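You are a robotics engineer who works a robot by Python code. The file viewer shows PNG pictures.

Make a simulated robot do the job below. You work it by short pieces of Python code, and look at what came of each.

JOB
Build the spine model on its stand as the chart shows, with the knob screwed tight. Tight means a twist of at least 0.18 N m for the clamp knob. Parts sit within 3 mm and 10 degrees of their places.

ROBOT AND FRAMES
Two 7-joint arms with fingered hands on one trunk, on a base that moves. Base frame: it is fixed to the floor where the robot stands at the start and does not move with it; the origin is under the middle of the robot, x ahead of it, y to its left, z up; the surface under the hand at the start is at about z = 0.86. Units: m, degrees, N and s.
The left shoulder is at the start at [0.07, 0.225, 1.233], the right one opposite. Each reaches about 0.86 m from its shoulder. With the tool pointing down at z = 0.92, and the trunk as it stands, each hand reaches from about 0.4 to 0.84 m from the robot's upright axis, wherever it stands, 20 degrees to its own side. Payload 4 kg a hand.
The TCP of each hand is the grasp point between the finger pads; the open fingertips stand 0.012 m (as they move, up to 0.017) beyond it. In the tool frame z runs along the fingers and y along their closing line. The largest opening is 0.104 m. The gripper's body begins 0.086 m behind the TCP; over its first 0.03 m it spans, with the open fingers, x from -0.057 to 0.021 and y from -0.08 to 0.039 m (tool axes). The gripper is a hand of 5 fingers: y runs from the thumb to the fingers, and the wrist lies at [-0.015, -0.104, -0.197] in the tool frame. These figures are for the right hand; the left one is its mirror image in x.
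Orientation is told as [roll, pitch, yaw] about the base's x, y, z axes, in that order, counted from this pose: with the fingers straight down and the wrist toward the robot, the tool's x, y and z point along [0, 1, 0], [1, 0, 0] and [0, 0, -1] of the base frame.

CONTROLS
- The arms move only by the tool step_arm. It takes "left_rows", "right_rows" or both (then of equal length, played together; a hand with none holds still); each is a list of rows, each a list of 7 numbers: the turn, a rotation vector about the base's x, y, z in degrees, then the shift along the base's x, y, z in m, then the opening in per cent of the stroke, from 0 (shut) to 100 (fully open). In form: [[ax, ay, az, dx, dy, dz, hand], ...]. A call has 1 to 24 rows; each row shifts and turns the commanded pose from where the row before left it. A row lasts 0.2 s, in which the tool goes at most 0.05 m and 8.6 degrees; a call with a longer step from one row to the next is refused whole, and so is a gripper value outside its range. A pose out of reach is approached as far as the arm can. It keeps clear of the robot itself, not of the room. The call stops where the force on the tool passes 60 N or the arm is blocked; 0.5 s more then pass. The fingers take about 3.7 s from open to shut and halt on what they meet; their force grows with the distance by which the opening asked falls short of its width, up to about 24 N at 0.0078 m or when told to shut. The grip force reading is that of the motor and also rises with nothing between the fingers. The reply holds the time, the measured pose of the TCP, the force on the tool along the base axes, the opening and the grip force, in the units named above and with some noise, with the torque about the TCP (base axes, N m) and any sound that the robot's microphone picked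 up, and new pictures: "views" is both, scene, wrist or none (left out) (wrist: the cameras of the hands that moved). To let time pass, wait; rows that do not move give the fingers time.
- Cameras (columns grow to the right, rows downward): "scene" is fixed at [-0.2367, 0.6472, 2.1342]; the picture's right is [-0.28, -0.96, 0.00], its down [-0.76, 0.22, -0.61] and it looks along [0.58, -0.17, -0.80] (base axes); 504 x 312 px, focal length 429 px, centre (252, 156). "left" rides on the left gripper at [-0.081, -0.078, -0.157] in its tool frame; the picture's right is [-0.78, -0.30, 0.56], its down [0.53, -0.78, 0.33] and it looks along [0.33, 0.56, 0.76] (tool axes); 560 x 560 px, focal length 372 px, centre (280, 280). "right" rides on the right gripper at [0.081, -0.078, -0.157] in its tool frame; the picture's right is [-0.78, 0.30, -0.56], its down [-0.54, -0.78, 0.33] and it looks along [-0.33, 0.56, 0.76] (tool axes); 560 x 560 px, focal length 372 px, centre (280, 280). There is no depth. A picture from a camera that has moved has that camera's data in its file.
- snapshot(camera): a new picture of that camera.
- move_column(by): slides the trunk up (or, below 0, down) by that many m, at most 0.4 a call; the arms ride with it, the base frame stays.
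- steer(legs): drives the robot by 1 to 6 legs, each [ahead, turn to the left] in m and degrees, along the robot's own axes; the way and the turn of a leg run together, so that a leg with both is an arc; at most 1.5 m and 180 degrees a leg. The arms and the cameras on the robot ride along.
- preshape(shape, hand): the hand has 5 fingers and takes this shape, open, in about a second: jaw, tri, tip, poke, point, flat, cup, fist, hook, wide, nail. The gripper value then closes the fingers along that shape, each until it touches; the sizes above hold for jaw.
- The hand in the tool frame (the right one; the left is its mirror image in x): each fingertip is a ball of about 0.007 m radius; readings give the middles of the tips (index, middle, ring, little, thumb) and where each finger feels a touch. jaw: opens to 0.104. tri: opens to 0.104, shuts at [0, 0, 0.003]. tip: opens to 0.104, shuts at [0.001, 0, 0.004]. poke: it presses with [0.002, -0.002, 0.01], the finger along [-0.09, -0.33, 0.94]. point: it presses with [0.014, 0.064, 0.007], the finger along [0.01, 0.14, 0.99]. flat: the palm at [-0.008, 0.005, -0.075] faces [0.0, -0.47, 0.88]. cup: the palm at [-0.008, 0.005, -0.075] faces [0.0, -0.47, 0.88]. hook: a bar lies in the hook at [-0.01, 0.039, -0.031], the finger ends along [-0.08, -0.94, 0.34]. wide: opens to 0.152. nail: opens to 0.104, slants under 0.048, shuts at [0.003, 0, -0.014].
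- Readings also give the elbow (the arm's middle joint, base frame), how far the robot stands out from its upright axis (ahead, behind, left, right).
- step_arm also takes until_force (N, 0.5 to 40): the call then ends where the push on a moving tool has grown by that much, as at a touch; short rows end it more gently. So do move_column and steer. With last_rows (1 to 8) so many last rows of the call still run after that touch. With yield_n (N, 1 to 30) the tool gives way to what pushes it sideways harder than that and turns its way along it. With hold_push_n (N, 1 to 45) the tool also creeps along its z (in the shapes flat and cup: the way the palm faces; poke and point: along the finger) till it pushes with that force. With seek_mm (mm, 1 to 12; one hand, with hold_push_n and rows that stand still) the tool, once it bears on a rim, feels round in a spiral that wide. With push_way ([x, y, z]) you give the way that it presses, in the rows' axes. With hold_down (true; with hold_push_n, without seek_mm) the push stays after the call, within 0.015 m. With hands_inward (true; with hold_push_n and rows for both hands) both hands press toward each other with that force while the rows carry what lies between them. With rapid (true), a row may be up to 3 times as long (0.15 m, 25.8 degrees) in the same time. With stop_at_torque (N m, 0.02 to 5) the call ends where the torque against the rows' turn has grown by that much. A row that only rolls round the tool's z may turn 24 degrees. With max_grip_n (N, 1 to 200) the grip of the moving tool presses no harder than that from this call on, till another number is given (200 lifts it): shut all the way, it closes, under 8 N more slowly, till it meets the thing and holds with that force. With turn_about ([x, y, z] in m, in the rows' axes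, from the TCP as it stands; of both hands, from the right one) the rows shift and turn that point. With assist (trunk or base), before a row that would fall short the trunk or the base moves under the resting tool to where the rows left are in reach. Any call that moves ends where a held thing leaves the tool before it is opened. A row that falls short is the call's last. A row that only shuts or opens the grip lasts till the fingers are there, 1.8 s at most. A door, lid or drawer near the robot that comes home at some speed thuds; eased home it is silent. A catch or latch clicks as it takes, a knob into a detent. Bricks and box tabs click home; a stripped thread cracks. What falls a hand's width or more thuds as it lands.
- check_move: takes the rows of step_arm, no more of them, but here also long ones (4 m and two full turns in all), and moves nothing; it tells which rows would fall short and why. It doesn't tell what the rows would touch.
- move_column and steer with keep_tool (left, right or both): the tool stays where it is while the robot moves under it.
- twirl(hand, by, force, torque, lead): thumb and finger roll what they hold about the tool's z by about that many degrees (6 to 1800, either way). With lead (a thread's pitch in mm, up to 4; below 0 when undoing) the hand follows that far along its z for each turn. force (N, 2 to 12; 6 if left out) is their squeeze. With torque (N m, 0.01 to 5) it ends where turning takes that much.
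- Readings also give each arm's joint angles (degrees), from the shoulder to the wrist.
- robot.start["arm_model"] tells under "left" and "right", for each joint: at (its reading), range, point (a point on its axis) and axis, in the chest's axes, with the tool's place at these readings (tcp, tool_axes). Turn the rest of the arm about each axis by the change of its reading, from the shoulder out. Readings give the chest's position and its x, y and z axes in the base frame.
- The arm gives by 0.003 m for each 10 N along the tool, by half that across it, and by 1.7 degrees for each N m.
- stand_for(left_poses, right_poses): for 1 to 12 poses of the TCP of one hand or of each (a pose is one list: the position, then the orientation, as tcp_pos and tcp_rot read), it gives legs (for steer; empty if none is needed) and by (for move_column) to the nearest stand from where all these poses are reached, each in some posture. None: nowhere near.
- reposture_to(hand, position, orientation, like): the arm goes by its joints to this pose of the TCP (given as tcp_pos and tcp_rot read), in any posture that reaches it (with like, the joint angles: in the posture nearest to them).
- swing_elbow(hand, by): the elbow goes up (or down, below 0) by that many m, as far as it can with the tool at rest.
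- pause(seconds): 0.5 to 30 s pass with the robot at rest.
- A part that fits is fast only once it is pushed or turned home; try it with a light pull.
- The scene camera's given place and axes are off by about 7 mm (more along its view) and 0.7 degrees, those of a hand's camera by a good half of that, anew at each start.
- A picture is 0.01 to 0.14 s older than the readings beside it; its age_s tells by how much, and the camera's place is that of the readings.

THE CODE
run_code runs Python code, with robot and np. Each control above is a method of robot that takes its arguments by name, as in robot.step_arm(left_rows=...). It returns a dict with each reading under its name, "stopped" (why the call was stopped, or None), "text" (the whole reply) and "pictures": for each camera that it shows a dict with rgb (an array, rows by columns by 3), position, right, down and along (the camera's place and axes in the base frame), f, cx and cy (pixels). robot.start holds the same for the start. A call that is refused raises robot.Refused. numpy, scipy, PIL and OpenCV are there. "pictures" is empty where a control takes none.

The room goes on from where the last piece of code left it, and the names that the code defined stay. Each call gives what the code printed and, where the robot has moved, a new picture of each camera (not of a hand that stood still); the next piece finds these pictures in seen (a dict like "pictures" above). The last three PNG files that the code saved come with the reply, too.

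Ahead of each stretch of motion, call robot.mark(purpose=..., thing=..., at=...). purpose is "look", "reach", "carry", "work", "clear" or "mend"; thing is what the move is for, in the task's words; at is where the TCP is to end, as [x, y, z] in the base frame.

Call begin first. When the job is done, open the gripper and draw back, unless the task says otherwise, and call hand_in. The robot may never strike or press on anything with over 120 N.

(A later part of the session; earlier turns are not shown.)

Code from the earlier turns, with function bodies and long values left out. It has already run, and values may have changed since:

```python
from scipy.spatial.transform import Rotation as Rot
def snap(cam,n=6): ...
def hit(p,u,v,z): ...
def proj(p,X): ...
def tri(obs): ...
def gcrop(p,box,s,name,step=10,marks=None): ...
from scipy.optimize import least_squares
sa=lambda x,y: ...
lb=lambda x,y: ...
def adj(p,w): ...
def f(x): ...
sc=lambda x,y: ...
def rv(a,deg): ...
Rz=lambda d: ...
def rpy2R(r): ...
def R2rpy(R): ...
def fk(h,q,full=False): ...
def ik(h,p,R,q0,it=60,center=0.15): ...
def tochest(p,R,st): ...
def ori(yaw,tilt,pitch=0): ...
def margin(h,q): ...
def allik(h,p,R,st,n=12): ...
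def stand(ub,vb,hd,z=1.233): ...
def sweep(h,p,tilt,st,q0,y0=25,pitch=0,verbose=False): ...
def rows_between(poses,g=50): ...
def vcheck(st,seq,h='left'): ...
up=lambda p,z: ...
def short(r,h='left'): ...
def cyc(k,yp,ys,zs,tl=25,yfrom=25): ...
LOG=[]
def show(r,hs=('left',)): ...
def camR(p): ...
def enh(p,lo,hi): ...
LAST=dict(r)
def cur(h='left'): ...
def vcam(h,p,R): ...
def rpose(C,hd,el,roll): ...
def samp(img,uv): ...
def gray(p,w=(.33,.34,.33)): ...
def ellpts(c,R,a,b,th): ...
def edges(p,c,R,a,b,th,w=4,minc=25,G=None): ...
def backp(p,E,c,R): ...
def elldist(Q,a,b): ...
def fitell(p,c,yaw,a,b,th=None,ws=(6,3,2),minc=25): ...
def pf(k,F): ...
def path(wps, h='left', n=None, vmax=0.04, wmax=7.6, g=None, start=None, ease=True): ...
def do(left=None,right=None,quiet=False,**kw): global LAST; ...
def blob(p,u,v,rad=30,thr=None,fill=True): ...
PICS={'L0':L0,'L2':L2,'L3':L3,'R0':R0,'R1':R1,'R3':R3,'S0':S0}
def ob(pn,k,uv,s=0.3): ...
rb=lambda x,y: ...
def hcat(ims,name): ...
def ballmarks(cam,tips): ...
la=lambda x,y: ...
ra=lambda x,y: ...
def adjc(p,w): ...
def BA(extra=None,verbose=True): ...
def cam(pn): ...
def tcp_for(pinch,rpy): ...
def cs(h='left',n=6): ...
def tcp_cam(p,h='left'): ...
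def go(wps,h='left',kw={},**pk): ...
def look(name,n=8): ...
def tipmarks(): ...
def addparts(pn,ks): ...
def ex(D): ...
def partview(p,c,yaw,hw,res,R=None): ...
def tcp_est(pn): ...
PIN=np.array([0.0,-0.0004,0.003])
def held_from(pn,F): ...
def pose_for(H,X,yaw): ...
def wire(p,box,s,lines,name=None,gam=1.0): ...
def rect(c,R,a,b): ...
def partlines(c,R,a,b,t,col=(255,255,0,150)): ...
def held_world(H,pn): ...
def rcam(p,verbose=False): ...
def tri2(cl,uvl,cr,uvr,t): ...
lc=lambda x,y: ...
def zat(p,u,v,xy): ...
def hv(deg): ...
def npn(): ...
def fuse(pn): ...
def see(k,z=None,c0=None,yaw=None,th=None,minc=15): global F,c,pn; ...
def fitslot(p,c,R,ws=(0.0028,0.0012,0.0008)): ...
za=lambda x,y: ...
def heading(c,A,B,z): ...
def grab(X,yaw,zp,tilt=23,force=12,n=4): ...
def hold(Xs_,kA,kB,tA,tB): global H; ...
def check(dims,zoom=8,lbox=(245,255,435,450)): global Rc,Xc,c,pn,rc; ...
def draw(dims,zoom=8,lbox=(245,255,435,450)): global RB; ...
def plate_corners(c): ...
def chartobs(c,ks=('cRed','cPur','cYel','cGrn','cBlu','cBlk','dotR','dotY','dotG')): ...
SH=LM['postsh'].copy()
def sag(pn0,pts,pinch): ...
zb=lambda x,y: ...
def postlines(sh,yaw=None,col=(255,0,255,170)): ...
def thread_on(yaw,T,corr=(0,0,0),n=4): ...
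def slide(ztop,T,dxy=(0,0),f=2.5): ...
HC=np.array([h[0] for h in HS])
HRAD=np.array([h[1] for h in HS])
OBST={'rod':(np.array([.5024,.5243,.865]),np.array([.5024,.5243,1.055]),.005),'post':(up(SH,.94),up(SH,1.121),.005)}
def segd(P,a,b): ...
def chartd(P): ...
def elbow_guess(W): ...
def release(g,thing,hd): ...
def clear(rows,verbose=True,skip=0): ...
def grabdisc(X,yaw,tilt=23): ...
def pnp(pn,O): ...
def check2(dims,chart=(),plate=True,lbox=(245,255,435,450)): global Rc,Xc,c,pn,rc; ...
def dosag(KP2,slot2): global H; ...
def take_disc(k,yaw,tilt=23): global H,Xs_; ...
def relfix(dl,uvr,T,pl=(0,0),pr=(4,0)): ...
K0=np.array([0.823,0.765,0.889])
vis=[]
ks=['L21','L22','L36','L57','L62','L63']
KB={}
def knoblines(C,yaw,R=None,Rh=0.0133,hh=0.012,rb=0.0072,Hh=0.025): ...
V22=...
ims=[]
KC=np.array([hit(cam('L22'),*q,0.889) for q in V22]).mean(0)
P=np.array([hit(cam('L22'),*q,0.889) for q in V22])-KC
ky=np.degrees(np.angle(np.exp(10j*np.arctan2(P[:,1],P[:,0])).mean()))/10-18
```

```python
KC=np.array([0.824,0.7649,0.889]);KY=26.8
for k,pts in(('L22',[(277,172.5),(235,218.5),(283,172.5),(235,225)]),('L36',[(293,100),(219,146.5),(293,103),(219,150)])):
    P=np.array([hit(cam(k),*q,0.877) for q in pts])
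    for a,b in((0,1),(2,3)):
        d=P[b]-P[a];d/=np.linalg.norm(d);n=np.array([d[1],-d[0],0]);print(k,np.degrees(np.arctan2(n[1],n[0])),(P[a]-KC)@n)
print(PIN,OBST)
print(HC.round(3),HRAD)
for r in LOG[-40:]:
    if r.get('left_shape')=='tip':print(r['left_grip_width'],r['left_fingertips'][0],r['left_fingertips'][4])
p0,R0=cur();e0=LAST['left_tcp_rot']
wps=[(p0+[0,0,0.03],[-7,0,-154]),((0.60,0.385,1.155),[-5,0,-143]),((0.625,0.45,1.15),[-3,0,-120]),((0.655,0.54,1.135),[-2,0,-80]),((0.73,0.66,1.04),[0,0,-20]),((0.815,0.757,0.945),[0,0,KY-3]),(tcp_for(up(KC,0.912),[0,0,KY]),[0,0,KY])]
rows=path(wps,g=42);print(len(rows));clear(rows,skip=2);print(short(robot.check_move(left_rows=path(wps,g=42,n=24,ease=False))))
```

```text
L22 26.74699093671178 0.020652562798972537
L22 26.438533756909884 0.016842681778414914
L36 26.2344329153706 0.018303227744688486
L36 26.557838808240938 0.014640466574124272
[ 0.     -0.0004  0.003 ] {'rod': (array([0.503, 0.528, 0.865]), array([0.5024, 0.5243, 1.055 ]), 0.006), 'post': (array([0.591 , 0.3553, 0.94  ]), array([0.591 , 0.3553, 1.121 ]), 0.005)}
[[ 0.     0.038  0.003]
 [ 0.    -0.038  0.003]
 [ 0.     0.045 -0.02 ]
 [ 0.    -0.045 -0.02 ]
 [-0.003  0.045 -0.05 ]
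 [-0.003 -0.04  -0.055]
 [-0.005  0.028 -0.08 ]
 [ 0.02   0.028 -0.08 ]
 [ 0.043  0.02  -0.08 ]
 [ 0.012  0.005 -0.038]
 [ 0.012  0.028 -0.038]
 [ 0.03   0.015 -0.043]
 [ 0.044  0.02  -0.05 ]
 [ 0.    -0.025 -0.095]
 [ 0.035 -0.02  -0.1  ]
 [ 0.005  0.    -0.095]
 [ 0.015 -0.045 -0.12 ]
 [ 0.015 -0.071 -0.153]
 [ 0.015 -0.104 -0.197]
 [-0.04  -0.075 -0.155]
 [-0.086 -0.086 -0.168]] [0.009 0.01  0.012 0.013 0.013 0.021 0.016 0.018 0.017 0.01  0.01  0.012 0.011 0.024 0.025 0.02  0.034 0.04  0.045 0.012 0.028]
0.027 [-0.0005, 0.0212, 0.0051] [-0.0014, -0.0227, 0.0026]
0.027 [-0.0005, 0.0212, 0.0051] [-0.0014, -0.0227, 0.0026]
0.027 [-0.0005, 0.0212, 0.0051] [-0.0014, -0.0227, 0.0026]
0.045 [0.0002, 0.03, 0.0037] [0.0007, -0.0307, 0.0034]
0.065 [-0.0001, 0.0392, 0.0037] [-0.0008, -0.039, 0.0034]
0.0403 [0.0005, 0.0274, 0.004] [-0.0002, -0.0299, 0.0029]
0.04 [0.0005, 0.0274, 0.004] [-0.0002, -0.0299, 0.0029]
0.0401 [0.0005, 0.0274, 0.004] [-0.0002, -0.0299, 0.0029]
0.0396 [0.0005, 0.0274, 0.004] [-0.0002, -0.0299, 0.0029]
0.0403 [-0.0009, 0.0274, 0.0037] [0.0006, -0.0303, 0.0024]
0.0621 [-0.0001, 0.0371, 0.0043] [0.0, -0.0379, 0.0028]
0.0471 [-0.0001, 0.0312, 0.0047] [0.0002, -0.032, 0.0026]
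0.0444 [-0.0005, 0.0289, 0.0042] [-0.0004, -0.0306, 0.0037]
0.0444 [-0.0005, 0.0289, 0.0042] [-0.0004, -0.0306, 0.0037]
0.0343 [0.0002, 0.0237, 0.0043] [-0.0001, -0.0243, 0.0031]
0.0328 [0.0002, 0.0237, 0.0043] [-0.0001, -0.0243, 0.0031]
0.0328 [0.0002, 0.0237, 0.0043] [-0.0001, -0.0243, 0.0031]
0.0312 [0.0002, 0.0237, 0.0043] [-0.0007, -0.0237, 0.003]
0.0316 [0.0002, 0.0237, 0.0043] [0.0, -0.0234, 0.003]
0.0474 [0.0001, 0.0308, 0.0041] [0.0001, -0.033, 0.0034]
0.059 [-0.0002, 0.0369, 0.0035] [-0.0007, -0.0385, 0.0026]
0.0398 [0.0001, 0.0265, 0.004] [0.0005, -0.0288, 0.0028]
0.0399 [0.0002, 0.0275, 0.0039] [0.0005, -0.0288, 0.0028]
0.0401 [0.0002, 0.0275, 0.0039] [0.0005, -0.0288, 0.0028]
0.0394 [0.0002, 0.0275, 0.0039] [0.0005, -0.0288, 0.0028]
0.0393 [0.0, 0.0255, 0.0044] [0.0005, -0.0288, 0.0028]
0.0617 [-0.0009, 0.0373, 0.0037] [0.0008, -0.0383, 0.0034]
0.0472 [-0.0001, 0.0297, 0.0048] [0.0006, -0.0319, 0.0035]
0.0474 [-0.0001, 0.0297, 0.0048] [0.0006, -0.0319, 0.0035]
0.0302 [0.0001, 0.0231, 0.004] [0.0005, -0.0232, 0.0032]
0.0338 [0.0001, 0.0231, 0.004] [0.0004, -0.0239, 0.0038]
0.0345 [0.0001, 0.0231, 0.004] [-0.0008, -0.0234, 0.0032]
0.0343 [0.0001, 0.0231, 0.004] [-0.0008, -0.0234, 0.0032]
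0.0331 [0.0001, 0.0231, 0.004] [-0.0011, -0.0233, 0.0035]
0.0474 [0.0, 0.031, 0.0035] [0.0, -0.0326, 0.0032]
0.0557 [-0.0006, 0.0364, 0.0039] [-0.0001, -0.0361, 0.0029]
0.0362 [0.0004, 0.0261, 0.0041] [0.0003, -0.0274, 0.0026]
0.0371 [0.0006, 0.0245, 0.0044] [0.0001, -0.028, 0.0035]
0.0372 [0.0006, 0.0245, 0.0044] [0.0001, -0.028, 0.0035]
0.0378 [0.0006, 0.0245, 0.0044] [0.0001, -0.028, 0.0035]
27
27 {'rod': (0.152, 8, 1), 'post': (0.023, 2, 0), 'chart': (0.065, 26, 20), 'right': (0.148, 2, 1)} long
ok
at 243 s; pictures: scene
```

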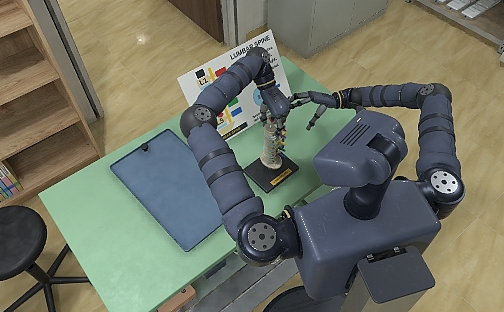

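```python
p0,R0=cur()
robot.mark(purpose='clear',thing='vertebra L1',at=[0.597,0.375,1.153])
rows=[[0,0,0,0,0,0,50]]+path([(p0+[0,0,0.03],[-7,0,-154]),((0.597,0.375,1.153),[-5,0,-146])],g=50,n=5)
do(rows)
PICS['RL1']=snap('right',8);pn=npn();look(pn);fuse(pn);PL1=pn
e=[0,0,KY];tg=tcp_for(up(KC,0.909),e)
wps=[((0.625,0.45,1.15),[-3,0,-120]),((0.655,0.54,1.135),[-2,0,-80]),((0.73,0.66,1.04),[0,0,-20]),((0.815,0.757,0.942),[0,0,KY-5]),(tg,e)]
rows=path(wps,g=np.linspace(50,38,24),n=24);print(np.linalg.norm(np.array(rows)[:,:3],axis=1).max());clear(rows)
gcrop(PICS[pn],(200,220,480,500),4,'a.png',20)
gcrop(PICS['RL1'],(0,80,220,400),4,'b.png',20)
```

```text
t=245.5 stopped=None
 left p=[0.596, 0.3764, 1.1537] r=[-4.9, -0.1, -146.3] F=[-0.7, -0.1, 0.3] T=[-0.01, 0.01, 0.01] w=0.0522 gf=0.1 q=[111.1, 20.9, -105.4, 68.3, 147.1, -100.9, -95.4] {"left joints allow a turn about the tool's z of": [60.0, -280.0]}
L68 camTCP [0.5955 0.3767 1.1553] [  -5.02   -0.21 -146.33] d [-0.5  0.3  1.6]
7.786952525583804
24 {'rod': (0.152, 6, 1), 'post': (0.023, 1, 0), 'chart': (0.064, 23, 20), 'right': (0.158, 0, 12)} ok
at 245 s; pictures: scene, left, a.png, b.png
```

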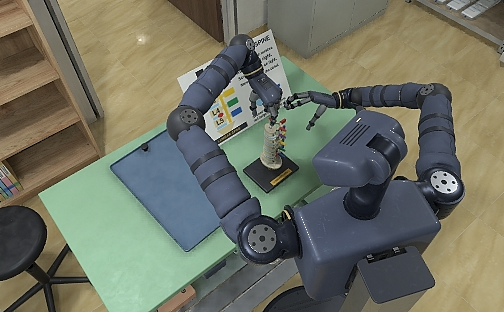

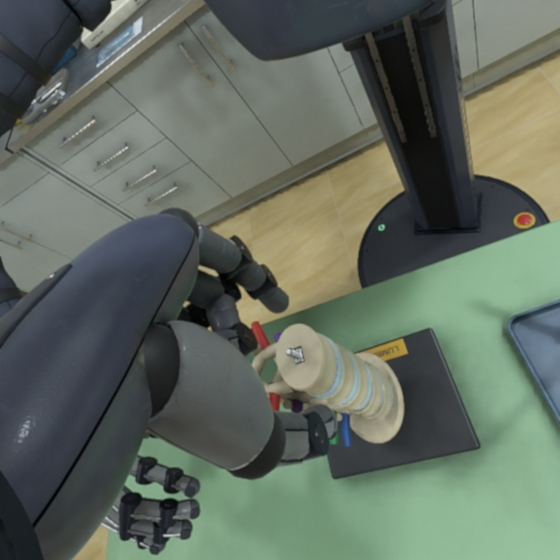

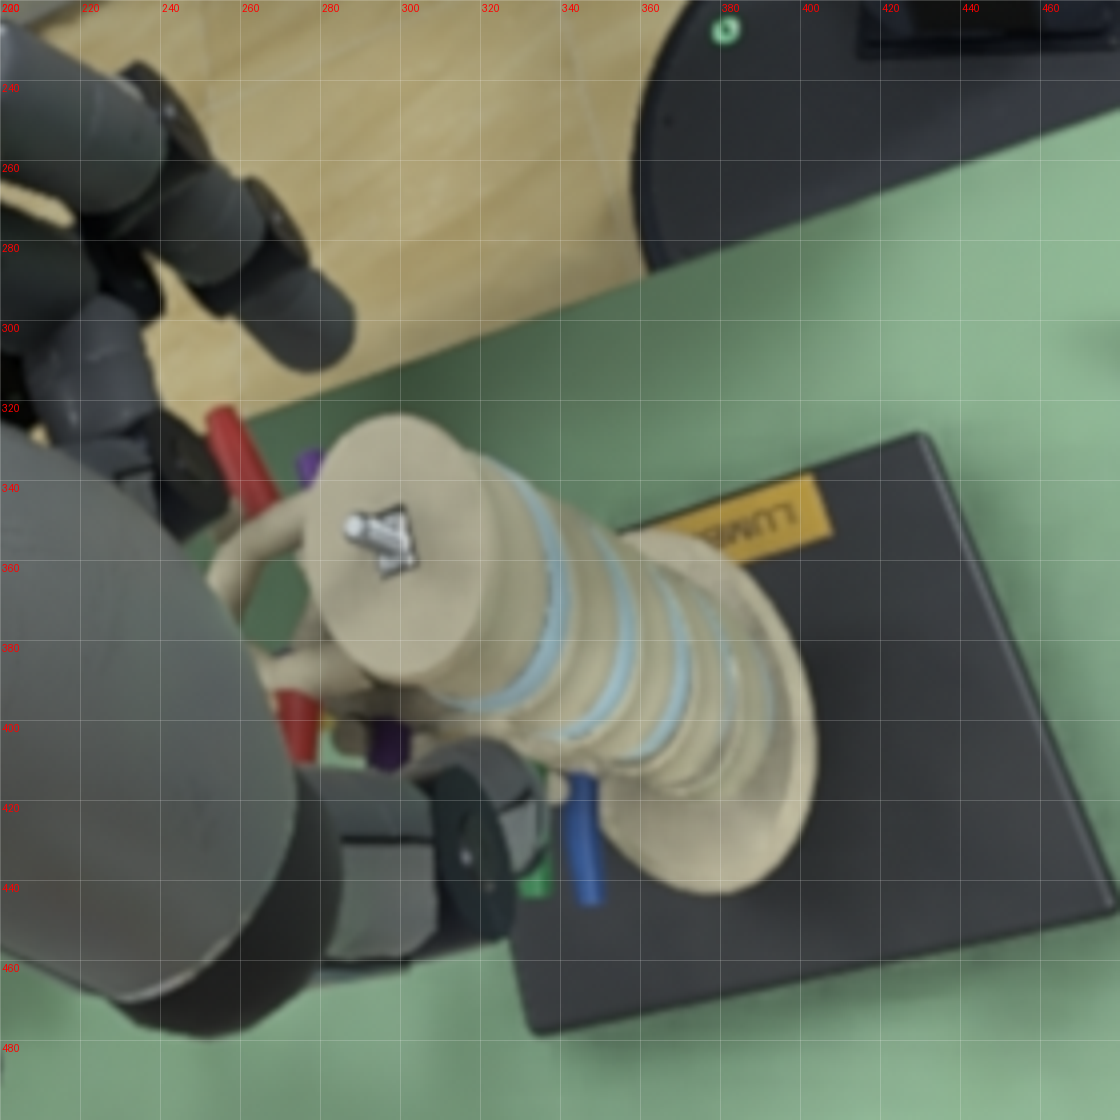

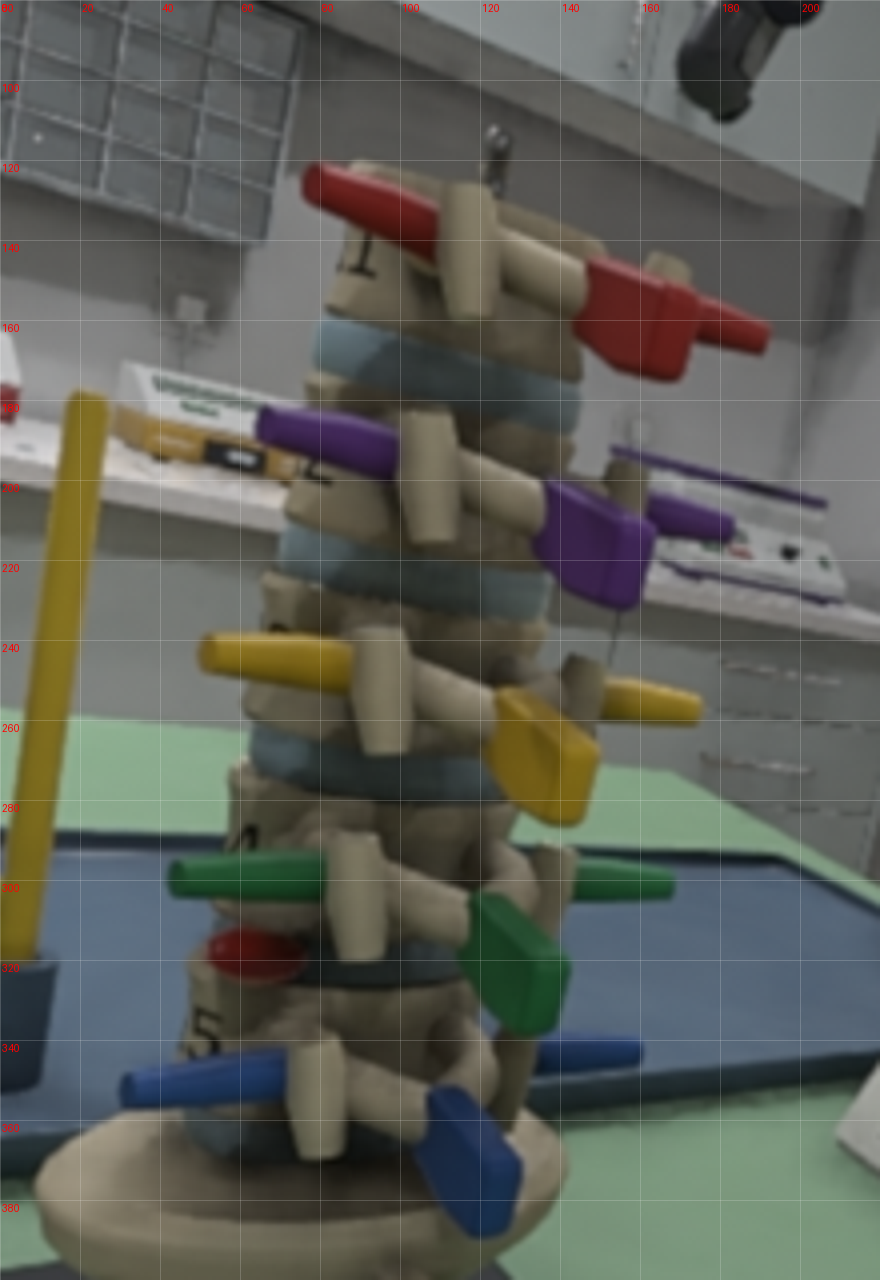

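```python
robot.mark(purpose='reach',thing='clamp knob',at=list(map(float,tcp_for(up(KC,0.884),e))))
do(rows)
pn=npn();look(pn);c=fuse(pn)
u,v=proj(c,KC).astype(int);b=(u-70,v-70,u+70,v+70);print(b)
p_,R_=tcp_est(pn)
tips=p_+np.array(LAST['left_fingertips'])[[0,4]]@R_.T;print(tips,LAST['left_fingertips'])
L=knoblines(KC,KY)+[([t,t-[0,0,0.025]],(0,255,255,255)) for t in tips]
wire(c,b,8,L,'a.png',gam=0.6)
```

```text
t=250.7 stopped=None
 left p=[0.8252, 0.7658, 0.9113] r=[-0.1, 0.4, 26.9] F=[-0.2, 1.0, -0.1] T=[-0.04, 0.01, -0.01] w=0.0401 gf=0.1 q=[89.5, 41.4, -120.2, 46.5, 84.4, -38.3, 45.8] {"left joints allow a turn about the tool's z of": [40.0, -40.0]}
L69 camTCP [0.8251 0.765  0.9111] [-0.11  0.29 26.88] d [-0.1 -0.8 -0.2]
(np.int64(246), np.int64(291), np.int64(386), np.int64(431))
[[0.848  0.778  0.9069]
 [0.7998 0.7527 0.9089]] [[0.0004, 0.0261, 0.0045], [0.0071, -0.0039, -0.0463], [0.0253, -0.0073, -0.0552], [0.0371, -0.0085, -0.0618], [-0.0003, -0.0283, 0.0028]]
at 251 s; pictures: scene, left, a.png
```

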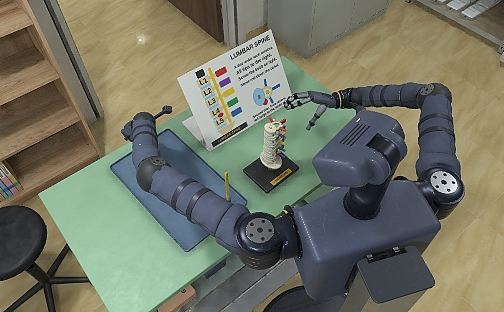

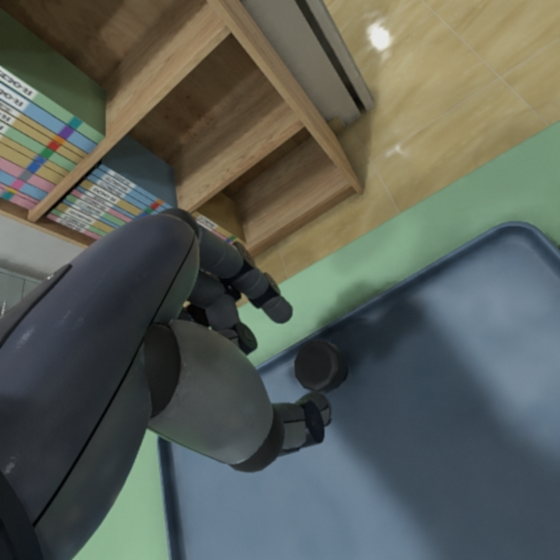

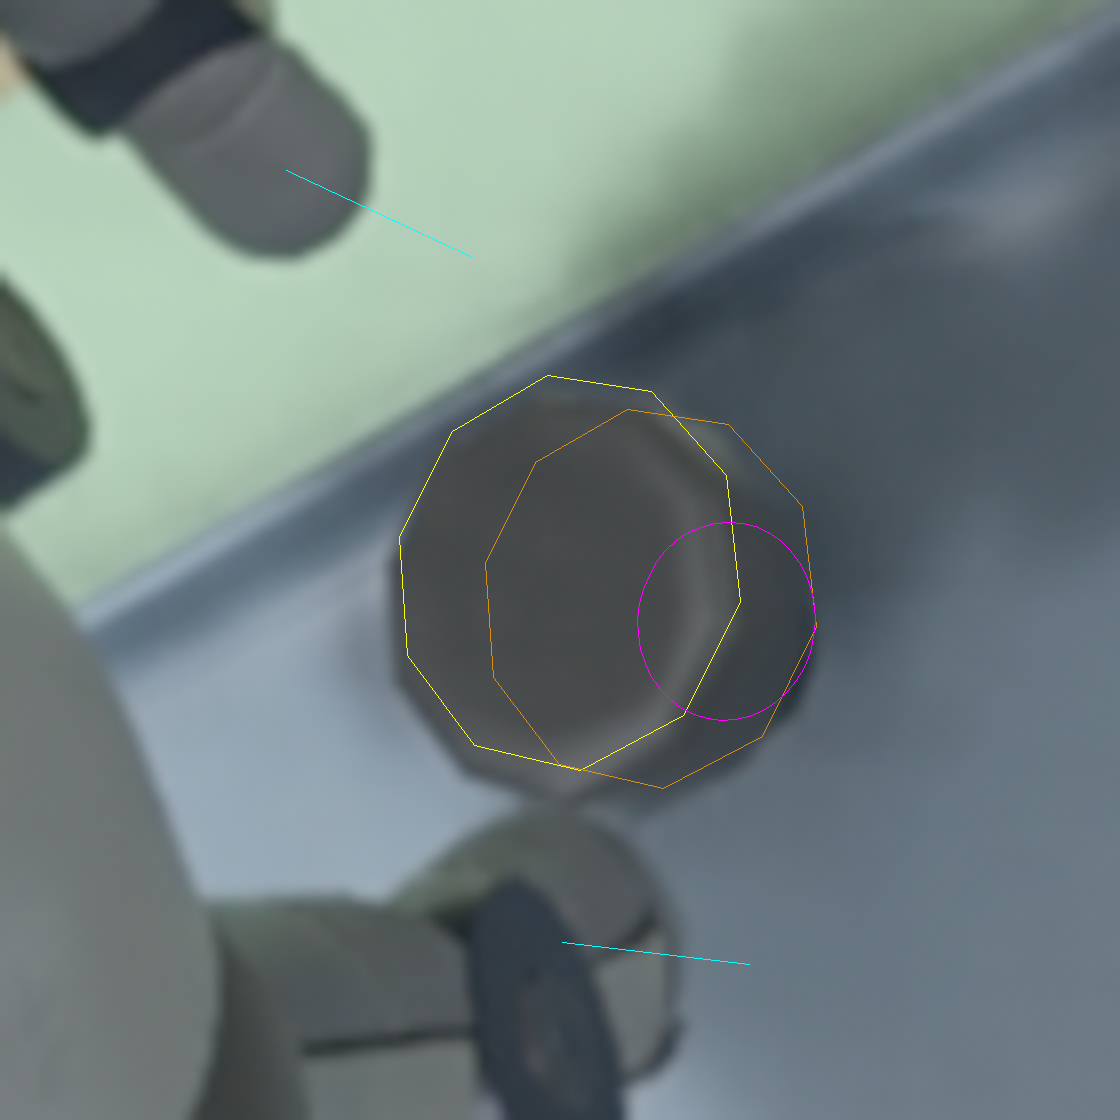

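```python
uv=proj(c,KC)+np.array([-15,23])/8
for z in(0.888,0.889,0.890,0.891):print(z,hit(c,*uv,z))
print(tri([(cam('L21'),283.3,226.3),(cam('L22'),268.7,201.1),(cam('L36'),254,126.3),(c,*uv)]))
C=hit(c,*uv,0.889)
q=dict(c);g=c['rgb'].astype(float);q['rgb']=np.clip((g-12)*5,0,255)
b=(int(uv[0])-40,int(uv[1])-40,int(uv[0])+45,int(uv[1])+40)
hcat([wire(q,b,10,knoblines(C,KY)),wire(q,b,10,[])],'a.png');print(b,uv)
```

```text
0.888 [0.8226 0.7665 0.888 ]
0.889 [0.8225 0.766  0.889 ]
0.89 [0.8223 0.7654 0.89  ]
0.891 [0.8222 0.7648 0.891 ]
(array([0.8224, 0.7649, 0.8907]), [array([0.12, 1.52]), array([ 0.19, -0.64]), array([-0.2 , -0.73]), array([ 0.2 , -0.38])])
(274, 324, 359, 404) [314.5543 364.8579]
at 251 s; pictures: a.png
```

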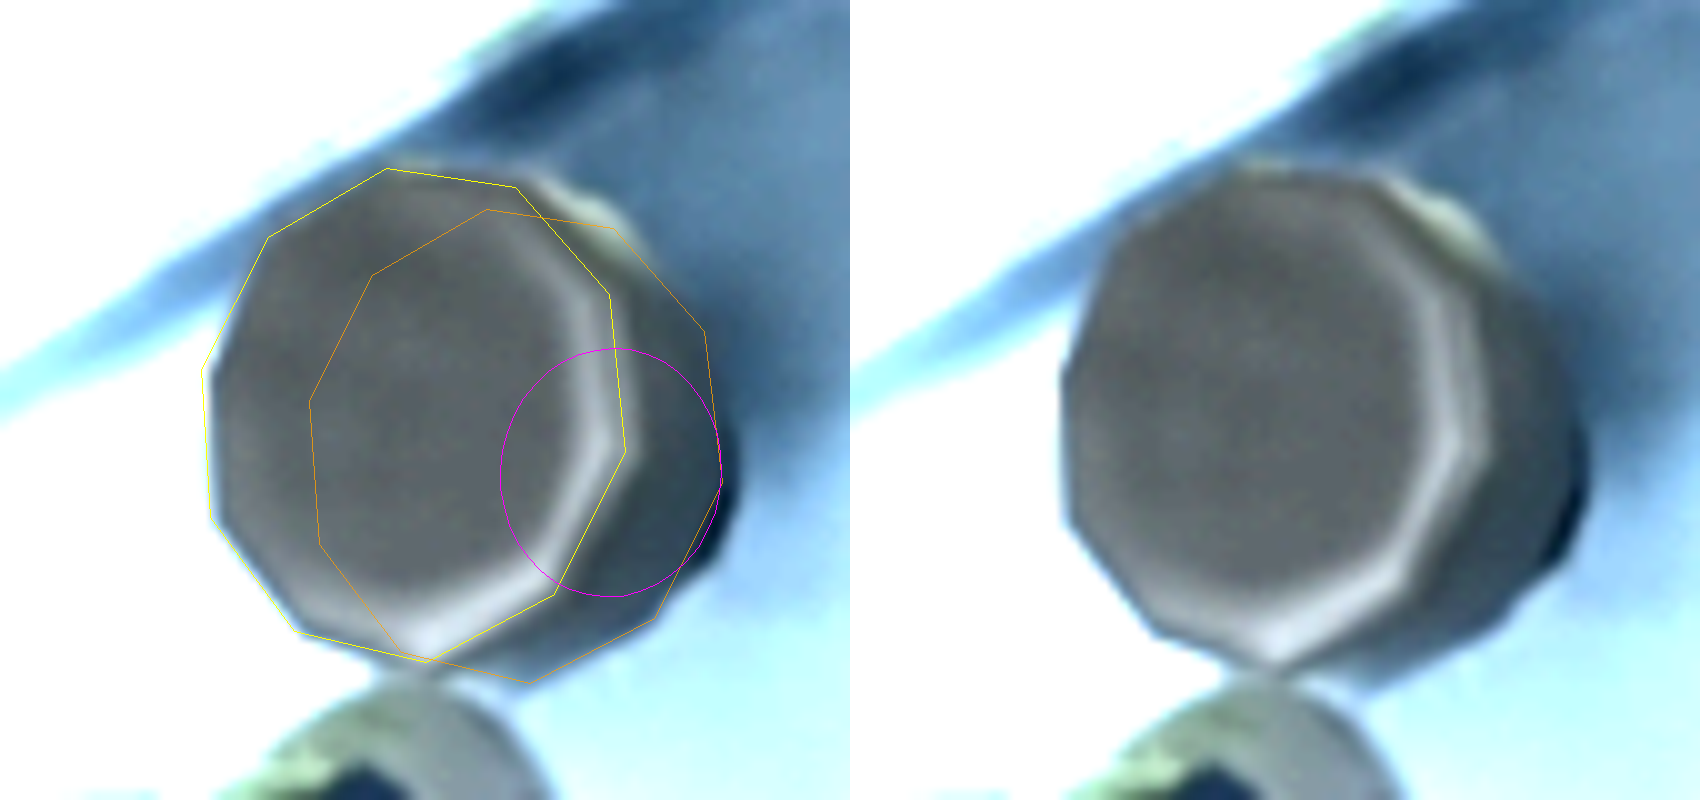

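```python
KC=np.array([0.8226,0.7656,0.889])
p_,R_=tcp_est(pn);e=[0,0,KY];tgt=tcp_for(up(KC,0.8842),e)+0.0004*hv(KY);print((tgt-p_)*1000)
rows=path([(tgt+[0,0,0.012],e),(tgt,e)],start=(p_,R2rpy(R_)),n=6,g=35)
r=do(rows,until_force=2)
if r['stopped'] is None:
    r=do([[0,0,0,0,0,0,0]]*2,max_grip_n=14)
pn=npn();look(pn);c=fuse(pn)
uv=proj(c,KC);b=(int(uv[0])-50,int(uv[1])-60,int(uv[0])+50,int(uv[1])+60);print(b,uv,LAST['left_fingertips'])
def enh(c,k=4,o=10):
    q=dict(c);q['rgb']=np.clip((c['rgb'].astype(float)-o)*k,0,255);return q
hcat([wire(enh(c),b,9,knoblines(KC-[0,0,0.0005],KY,Rh=0.0135,hh=0.0115,Hh=0.0245)),wire(enh(c),b,9,[])],'a.png')
```

```text
[ -1.5538   0.1416 -24.3736]
t=252.2 stopped=None
 left p=[0.8218, 0.7652, 0.8888] r=[0.4, 0.0, 26.9] F=[-0.5, 0.4, 0.4] T=[0.01, 0.03, 0.0] w=0.0367 gf=0.0 q=[86.7, 40.6, -120.1, 45.3, 82.9, -36.0, 47.4] {"left joints allow a turn about the tool's z of": [10.0, -40.0]}
t=253.9 stopped=None
 left p=[0.8216, 0.7653, 0.8892] r=[0.2, 0.0, 26.9] F=[0.8, 1.2, 0.5] T=[-0.01, 0.02, -0.01] w=0.0242 gf=6.6 q=[86.8, 40.6, -120.1, 45.3, 82.8, -36.0, 47.4] {'left_mean force': [0.04, -0.01, 0.04], 'left_touch': [[0.0, 0.0129, 0.0036], None, None, None, [-0.001, -0.014, 0.0028]], 'right_mean force': [0.08, -0.09, 0.01], "left joints allow a turn about the tool's z of": [10.0, -40.0]}
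L70 camTCP [0.8237 0.7654 0.8889] [ 0.35 -0.18 26.92] d [ 2.1  0.1 -0.3]
(243, 292, 343, 412) [293.8784 352.6293] [[0.0, 0.0176, 0.0046], [0.0079, -0.0025, -0.0527], [0.0254, -0.0075, -0.0609], [0.036, -0.007, -0.0667], [0.0002, -0.0204, 0.0024]]
at 254 s; pictures: scene, left, a.png
```

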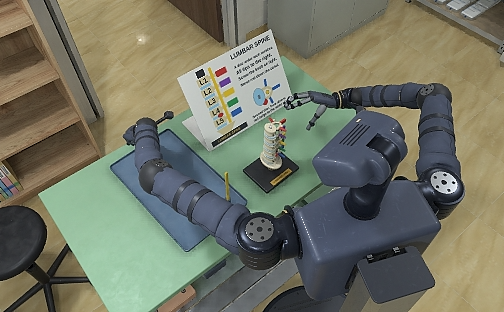

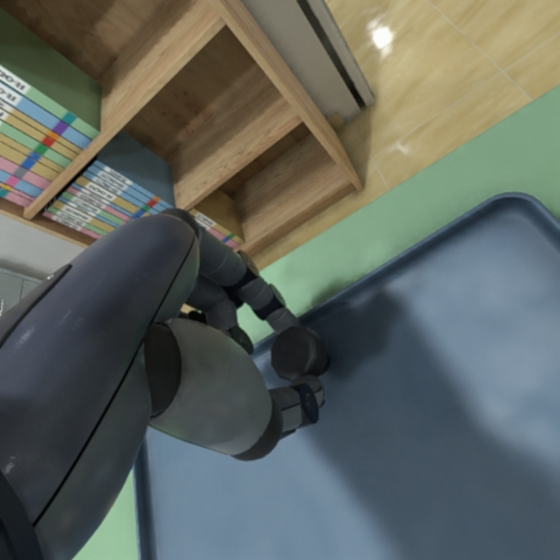

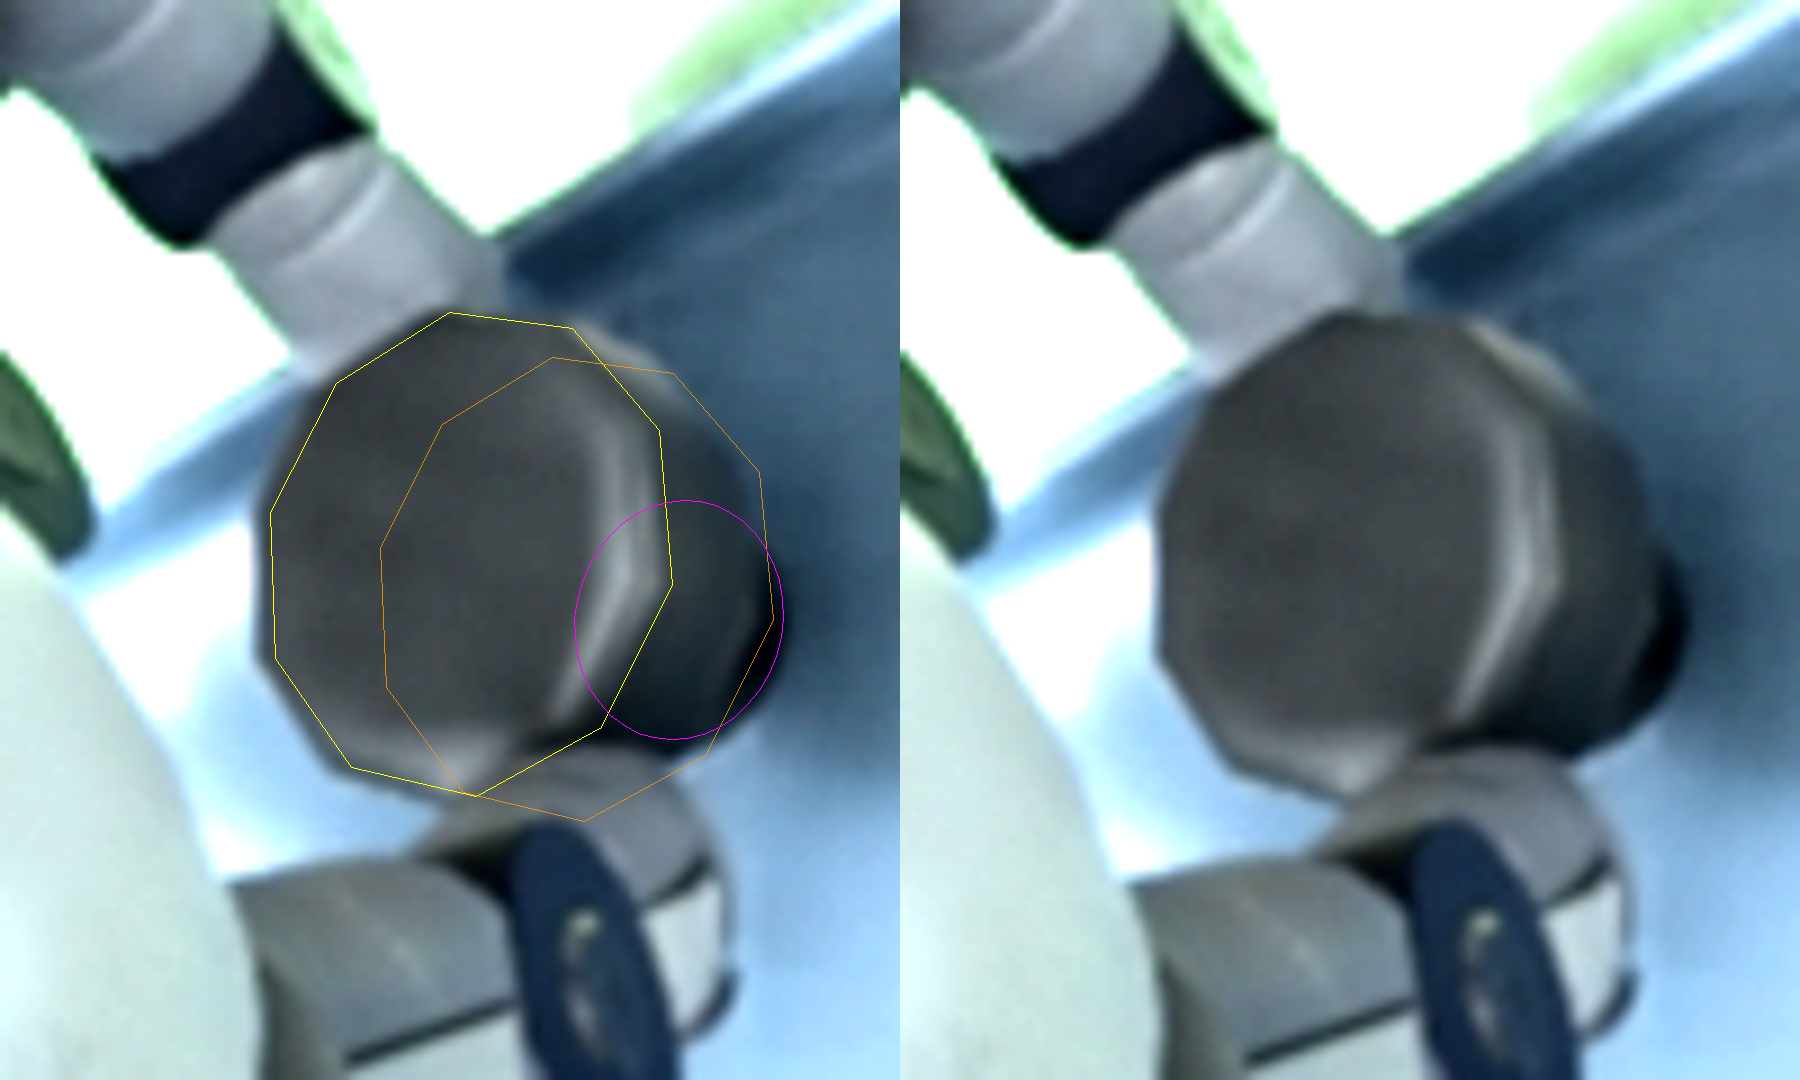

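```python
p0,R0=cur()
wps=[(p0+[-0.002,-0.002,0.03],[0,0,KY]),((0.76,0.70,1.02),[0,0,20]),((0.66,0.55,1.15),[0,0,8]),((0.605,0.40,1.175),[0,0,1]),((0.592,0.3553,1.160),[0,0,0])]
rows=path(wps,g=0,vmax=0.033);o=clear(rows)
if len(rows)<=24 and min(v[0] for k,v in o.items() if k!='post')>0.035 and short(robot.check_move(left_rows=rows))=='ok':
    robot.mark(purpose='carry',thing='clamp knob',at=[0.591,0.3553,1.143])
    do(rows)
    pn=npn();look(pn);c=fuse(pn);PICS['R'+pn]=snap('right',8);rc=rcam(PICS['R'+pn],True)
    gcrop(np.clip((c['rgb']/255.)**0.6*255,0,255),(255,305,375,425),10,'a.png',10)
    gcrop(np.clip((rc['rgb']/255.)**0.6*255,0,255),(75,25,195,145),10,'b.png',10)
    print(LAST['left_fingertips'])
```

```text
20 {'rod': (0.13, 13, 1), 'post': (0.037, 19, 1), 'chart': (0.063, 0, 20), 'right': (0.133, 19, 0)} ok
t=258.4 stopped=None
 left p=[0.5943, 0.3544, 1.1573] r=[-0.2, 0.0, 0.2] F=[0.6, 0.2, -1.0] T=[-0.02, 0.0, 0.04] w=0.0222 gf=5.8 q=[125.9, 30.9, -106.0, 116.6, 81.3, -76.1, 87.8] {'left_touch': [[-0.0008, 0.0128, 0.004], None, None, None, [-0.0009, -0.0142, 0.0028]], "left joints allow a turn about the tool's z of": [220.0, -130.0]}
L71 camTCP [0.5938 0.3559 1.1595] [-0.1  -0.15  0.09] d [-0.5  1.5  2.2]
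rcam [-0.2   0.43 -0.32] 0.12
[[0.0, 0.0176, 0.0046], [0.0078, -0.0022, -0.0595], [0.025, -0.0038, -0.066], [0.0365, -0.0061, -0.0711], [0.0002, -0.0204, 0.0024]]
at 258 s; pictures: scene, left, a.png, b.png
```

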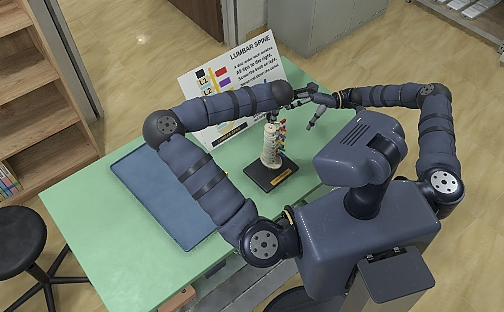

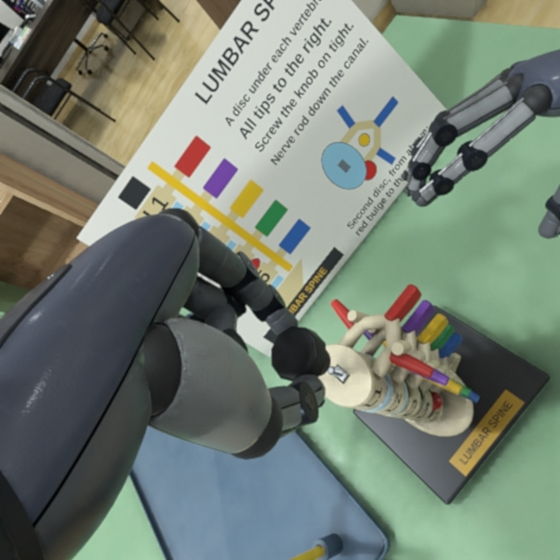

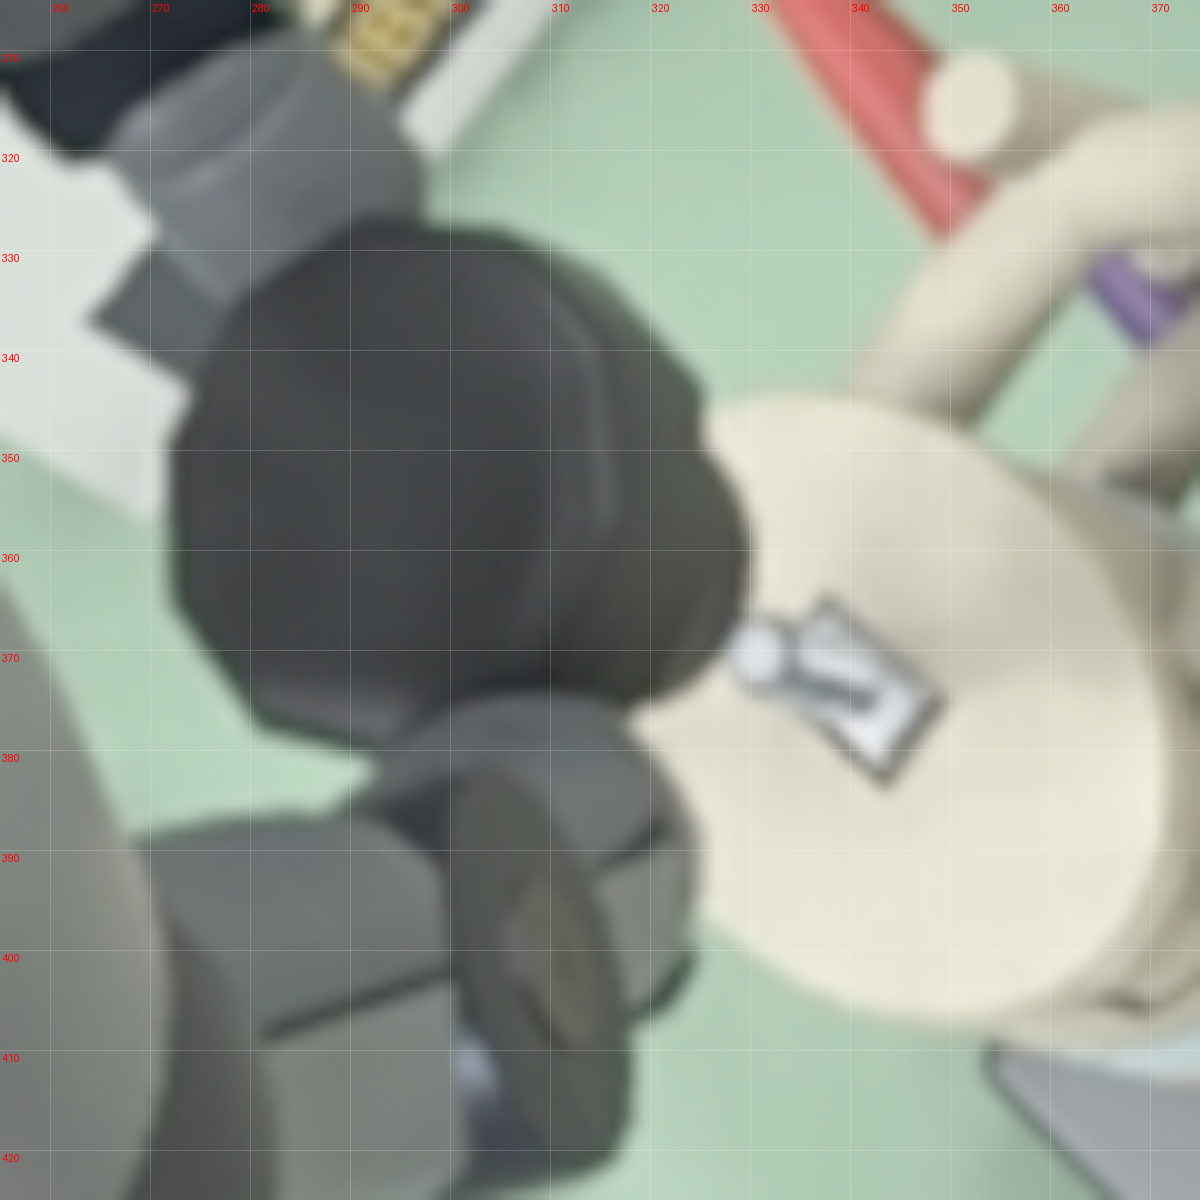

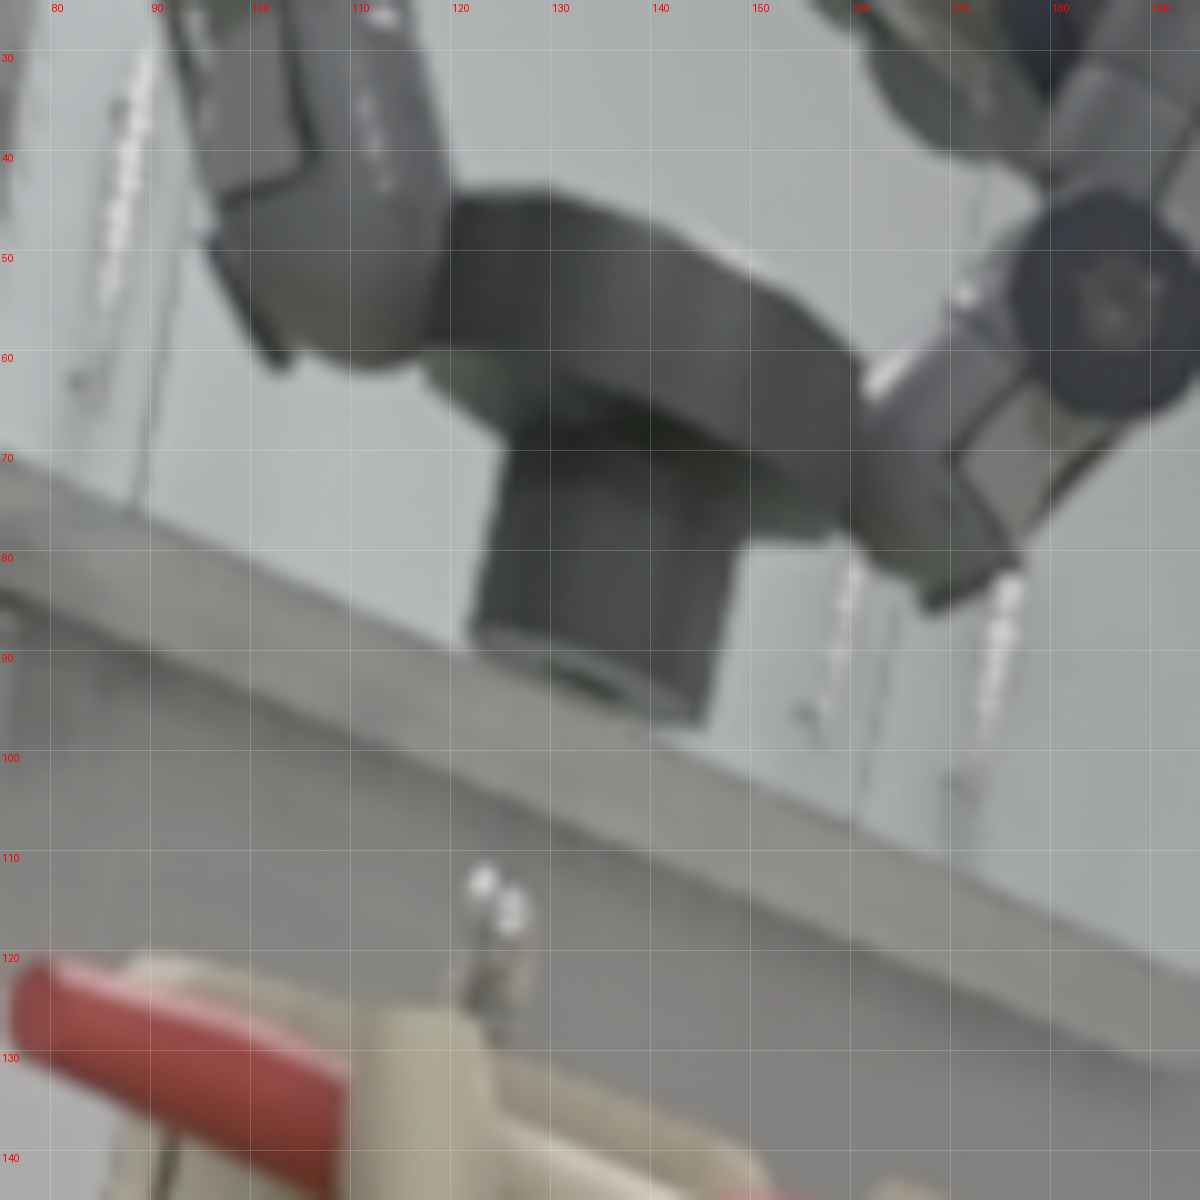

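```python
Lp=lambda a:np.array(a,float)/10+[255,305];Rp=lambda a:np.array(a,float)/10+[75,25]
TIP=SH+[0,0,0.0124]
print('tip pred',proj(c,TIP),proj(rc,TIP),proj(c,SH))
ST,res=tri([(c,330.7,370.5),(rc,*proj(rc,TIP))]);print(ST,res)
# shift the left camera so that it sees the stud where it is
cl=dict(c);cl['position']=c['position']+(TIP-hit(c,330.7,370.5,TIP[2]));print('shift',(cl['position']-c['position'])*1000)
top=Lp([(172,450),(173,605),(255,725),(362,217),(505,230),(232,300),(618,520)]);low=Lp([(608,275),(703,388)])
bos=Lp([(705,450),(740,500),(752,560),(745,615),(720,660),(680,692),(640,707)])
rside=Rp([(507,440),(470,630),(745,543),(708,722)]);rend=Rp([(470,633),(708,727)]);rlow=Rp([(425,377),(835,542)]);rtop=Rp([(550,186),(665,225),(795,297),(865,362)])
def kring(x,r,z,a):
    R=Rot.from_rotvec([x[3],x[4],0]).as_matrix();return x[:3]+np.c_[r*np.cos(a),r*np.sin(a),0*a+z]@R.T
tt=np.linspace(0,2*np.pi,720)
def near(P,Q): 
    d=np.linalg.norm(P[:,None]-Q,axis=2);return (P-Q[d.argmin(1)]).ravel()
def fk(x):
    Rh,rb,h1,h2=x[6:10];a=np.radians(x[5]+18+36*np.arange(10));out=[]
    out.append(near(top,proj(cl,kring(x,Rh,h2,a))));out.append(near(low,proj(cl,kring(x,Rh,h1,a))));out.append(near(bos,proj(cl,kring(x,rb,0,tt))))
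    out.append(2*(proj(rc,x[:3])-Rp((590,680))))
    v=x[:3]-rc['position'];az=np.arctan2(v[1],v[0])
    for s,P in((1,rside[:2]),(-1,rside[2:])):
        A=proj(rc,kring(x,rb,0,np.array([az+s*np.pi/2])))[0];B=proj(rc,kring(x,rb,0.013,np.array([az+s*np.pi/2])))[0];d=(B-A)/np.linalg.norm(B-A);out.append(2*(P-A)@[d[1],-d[0]])
        out.append(A-rend[0 if s==1 else 1])
    out.append(.7*near(rlow,proj(rc,kring(x,Rh,h1,a))));out.append(.7*near(rtop,proj(rc,kring(x,Rh,h2,a))))
    out.append((x[6:10]-[0.0135,0.0072,0.013,0.0245])/0.001)
    return np.concatenate(out)
o=least_squares(fk,np.r_[TIP+[0.003,0,0.012],0,0,0,0.0135,0.0072,0.013,0.0245],x_scale=[.001]*3+[.02,.02,2]+[.001]*4);xk=o.x
print('hole-tip',(xk[:3]-TIP)*1000,'tilt',np.degrees(xk[3:5]),xk[5:],np.abs(o.fun).mean())
def kl(x):
    a=np.radians(x[5]+18+36*np.arange(11));return [(kring(x,x[6],x[9],a),(255,255,0,255)),(kring(x,x[6],x[8],a),(255,160,0,255)),(kring(x,x[7],0,tt),(255,0,255,255)),([SH,TIP+[0,0,0.04]],(0,255,255,255)),(TIP+0.0022*np.c_[np.cos(tt),np.sin(tt),0*tt],(0,255,255,255))]
hcat([wire(cl,(255,305,375,425),7,kl(xk),gam=.6),wire(rc,(75,25,195,145),7,kl(xk),gam=.6)],'a.png')
p_,R_=tcp_est(pn);p_=p_+cl['position']-c['position'];print('tcp-tip',(p_-TIP)*1000,'head mid in tool',R_.T@(kring(xk,0,(xk[8]+xk[9])/2,np.zeros(1))[0]-p_)*1000)
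```

```text
tip pred [329.9542 369.426 ] [125.104 113.167] [339.4119 372.4796]
[0.5906 0.3553 1.1208] [array([-0.3 , -0.57]), array([-0.56, -0.  ])]
shift [0.754  0.1774 0.    ]
hole-tip [ 3.0999 -0.5621 14.3348] tilt [-0.6441  0.3048] [0.9737 0.0135 0.0077 0.0135 0.0247] 0.2836993170218747
tcp-tip [ 3.597   0.3155 37.7409] head mid in tool [-0.6546 -0.4081  4.3211]
at 258 s; pictures: a.png
```

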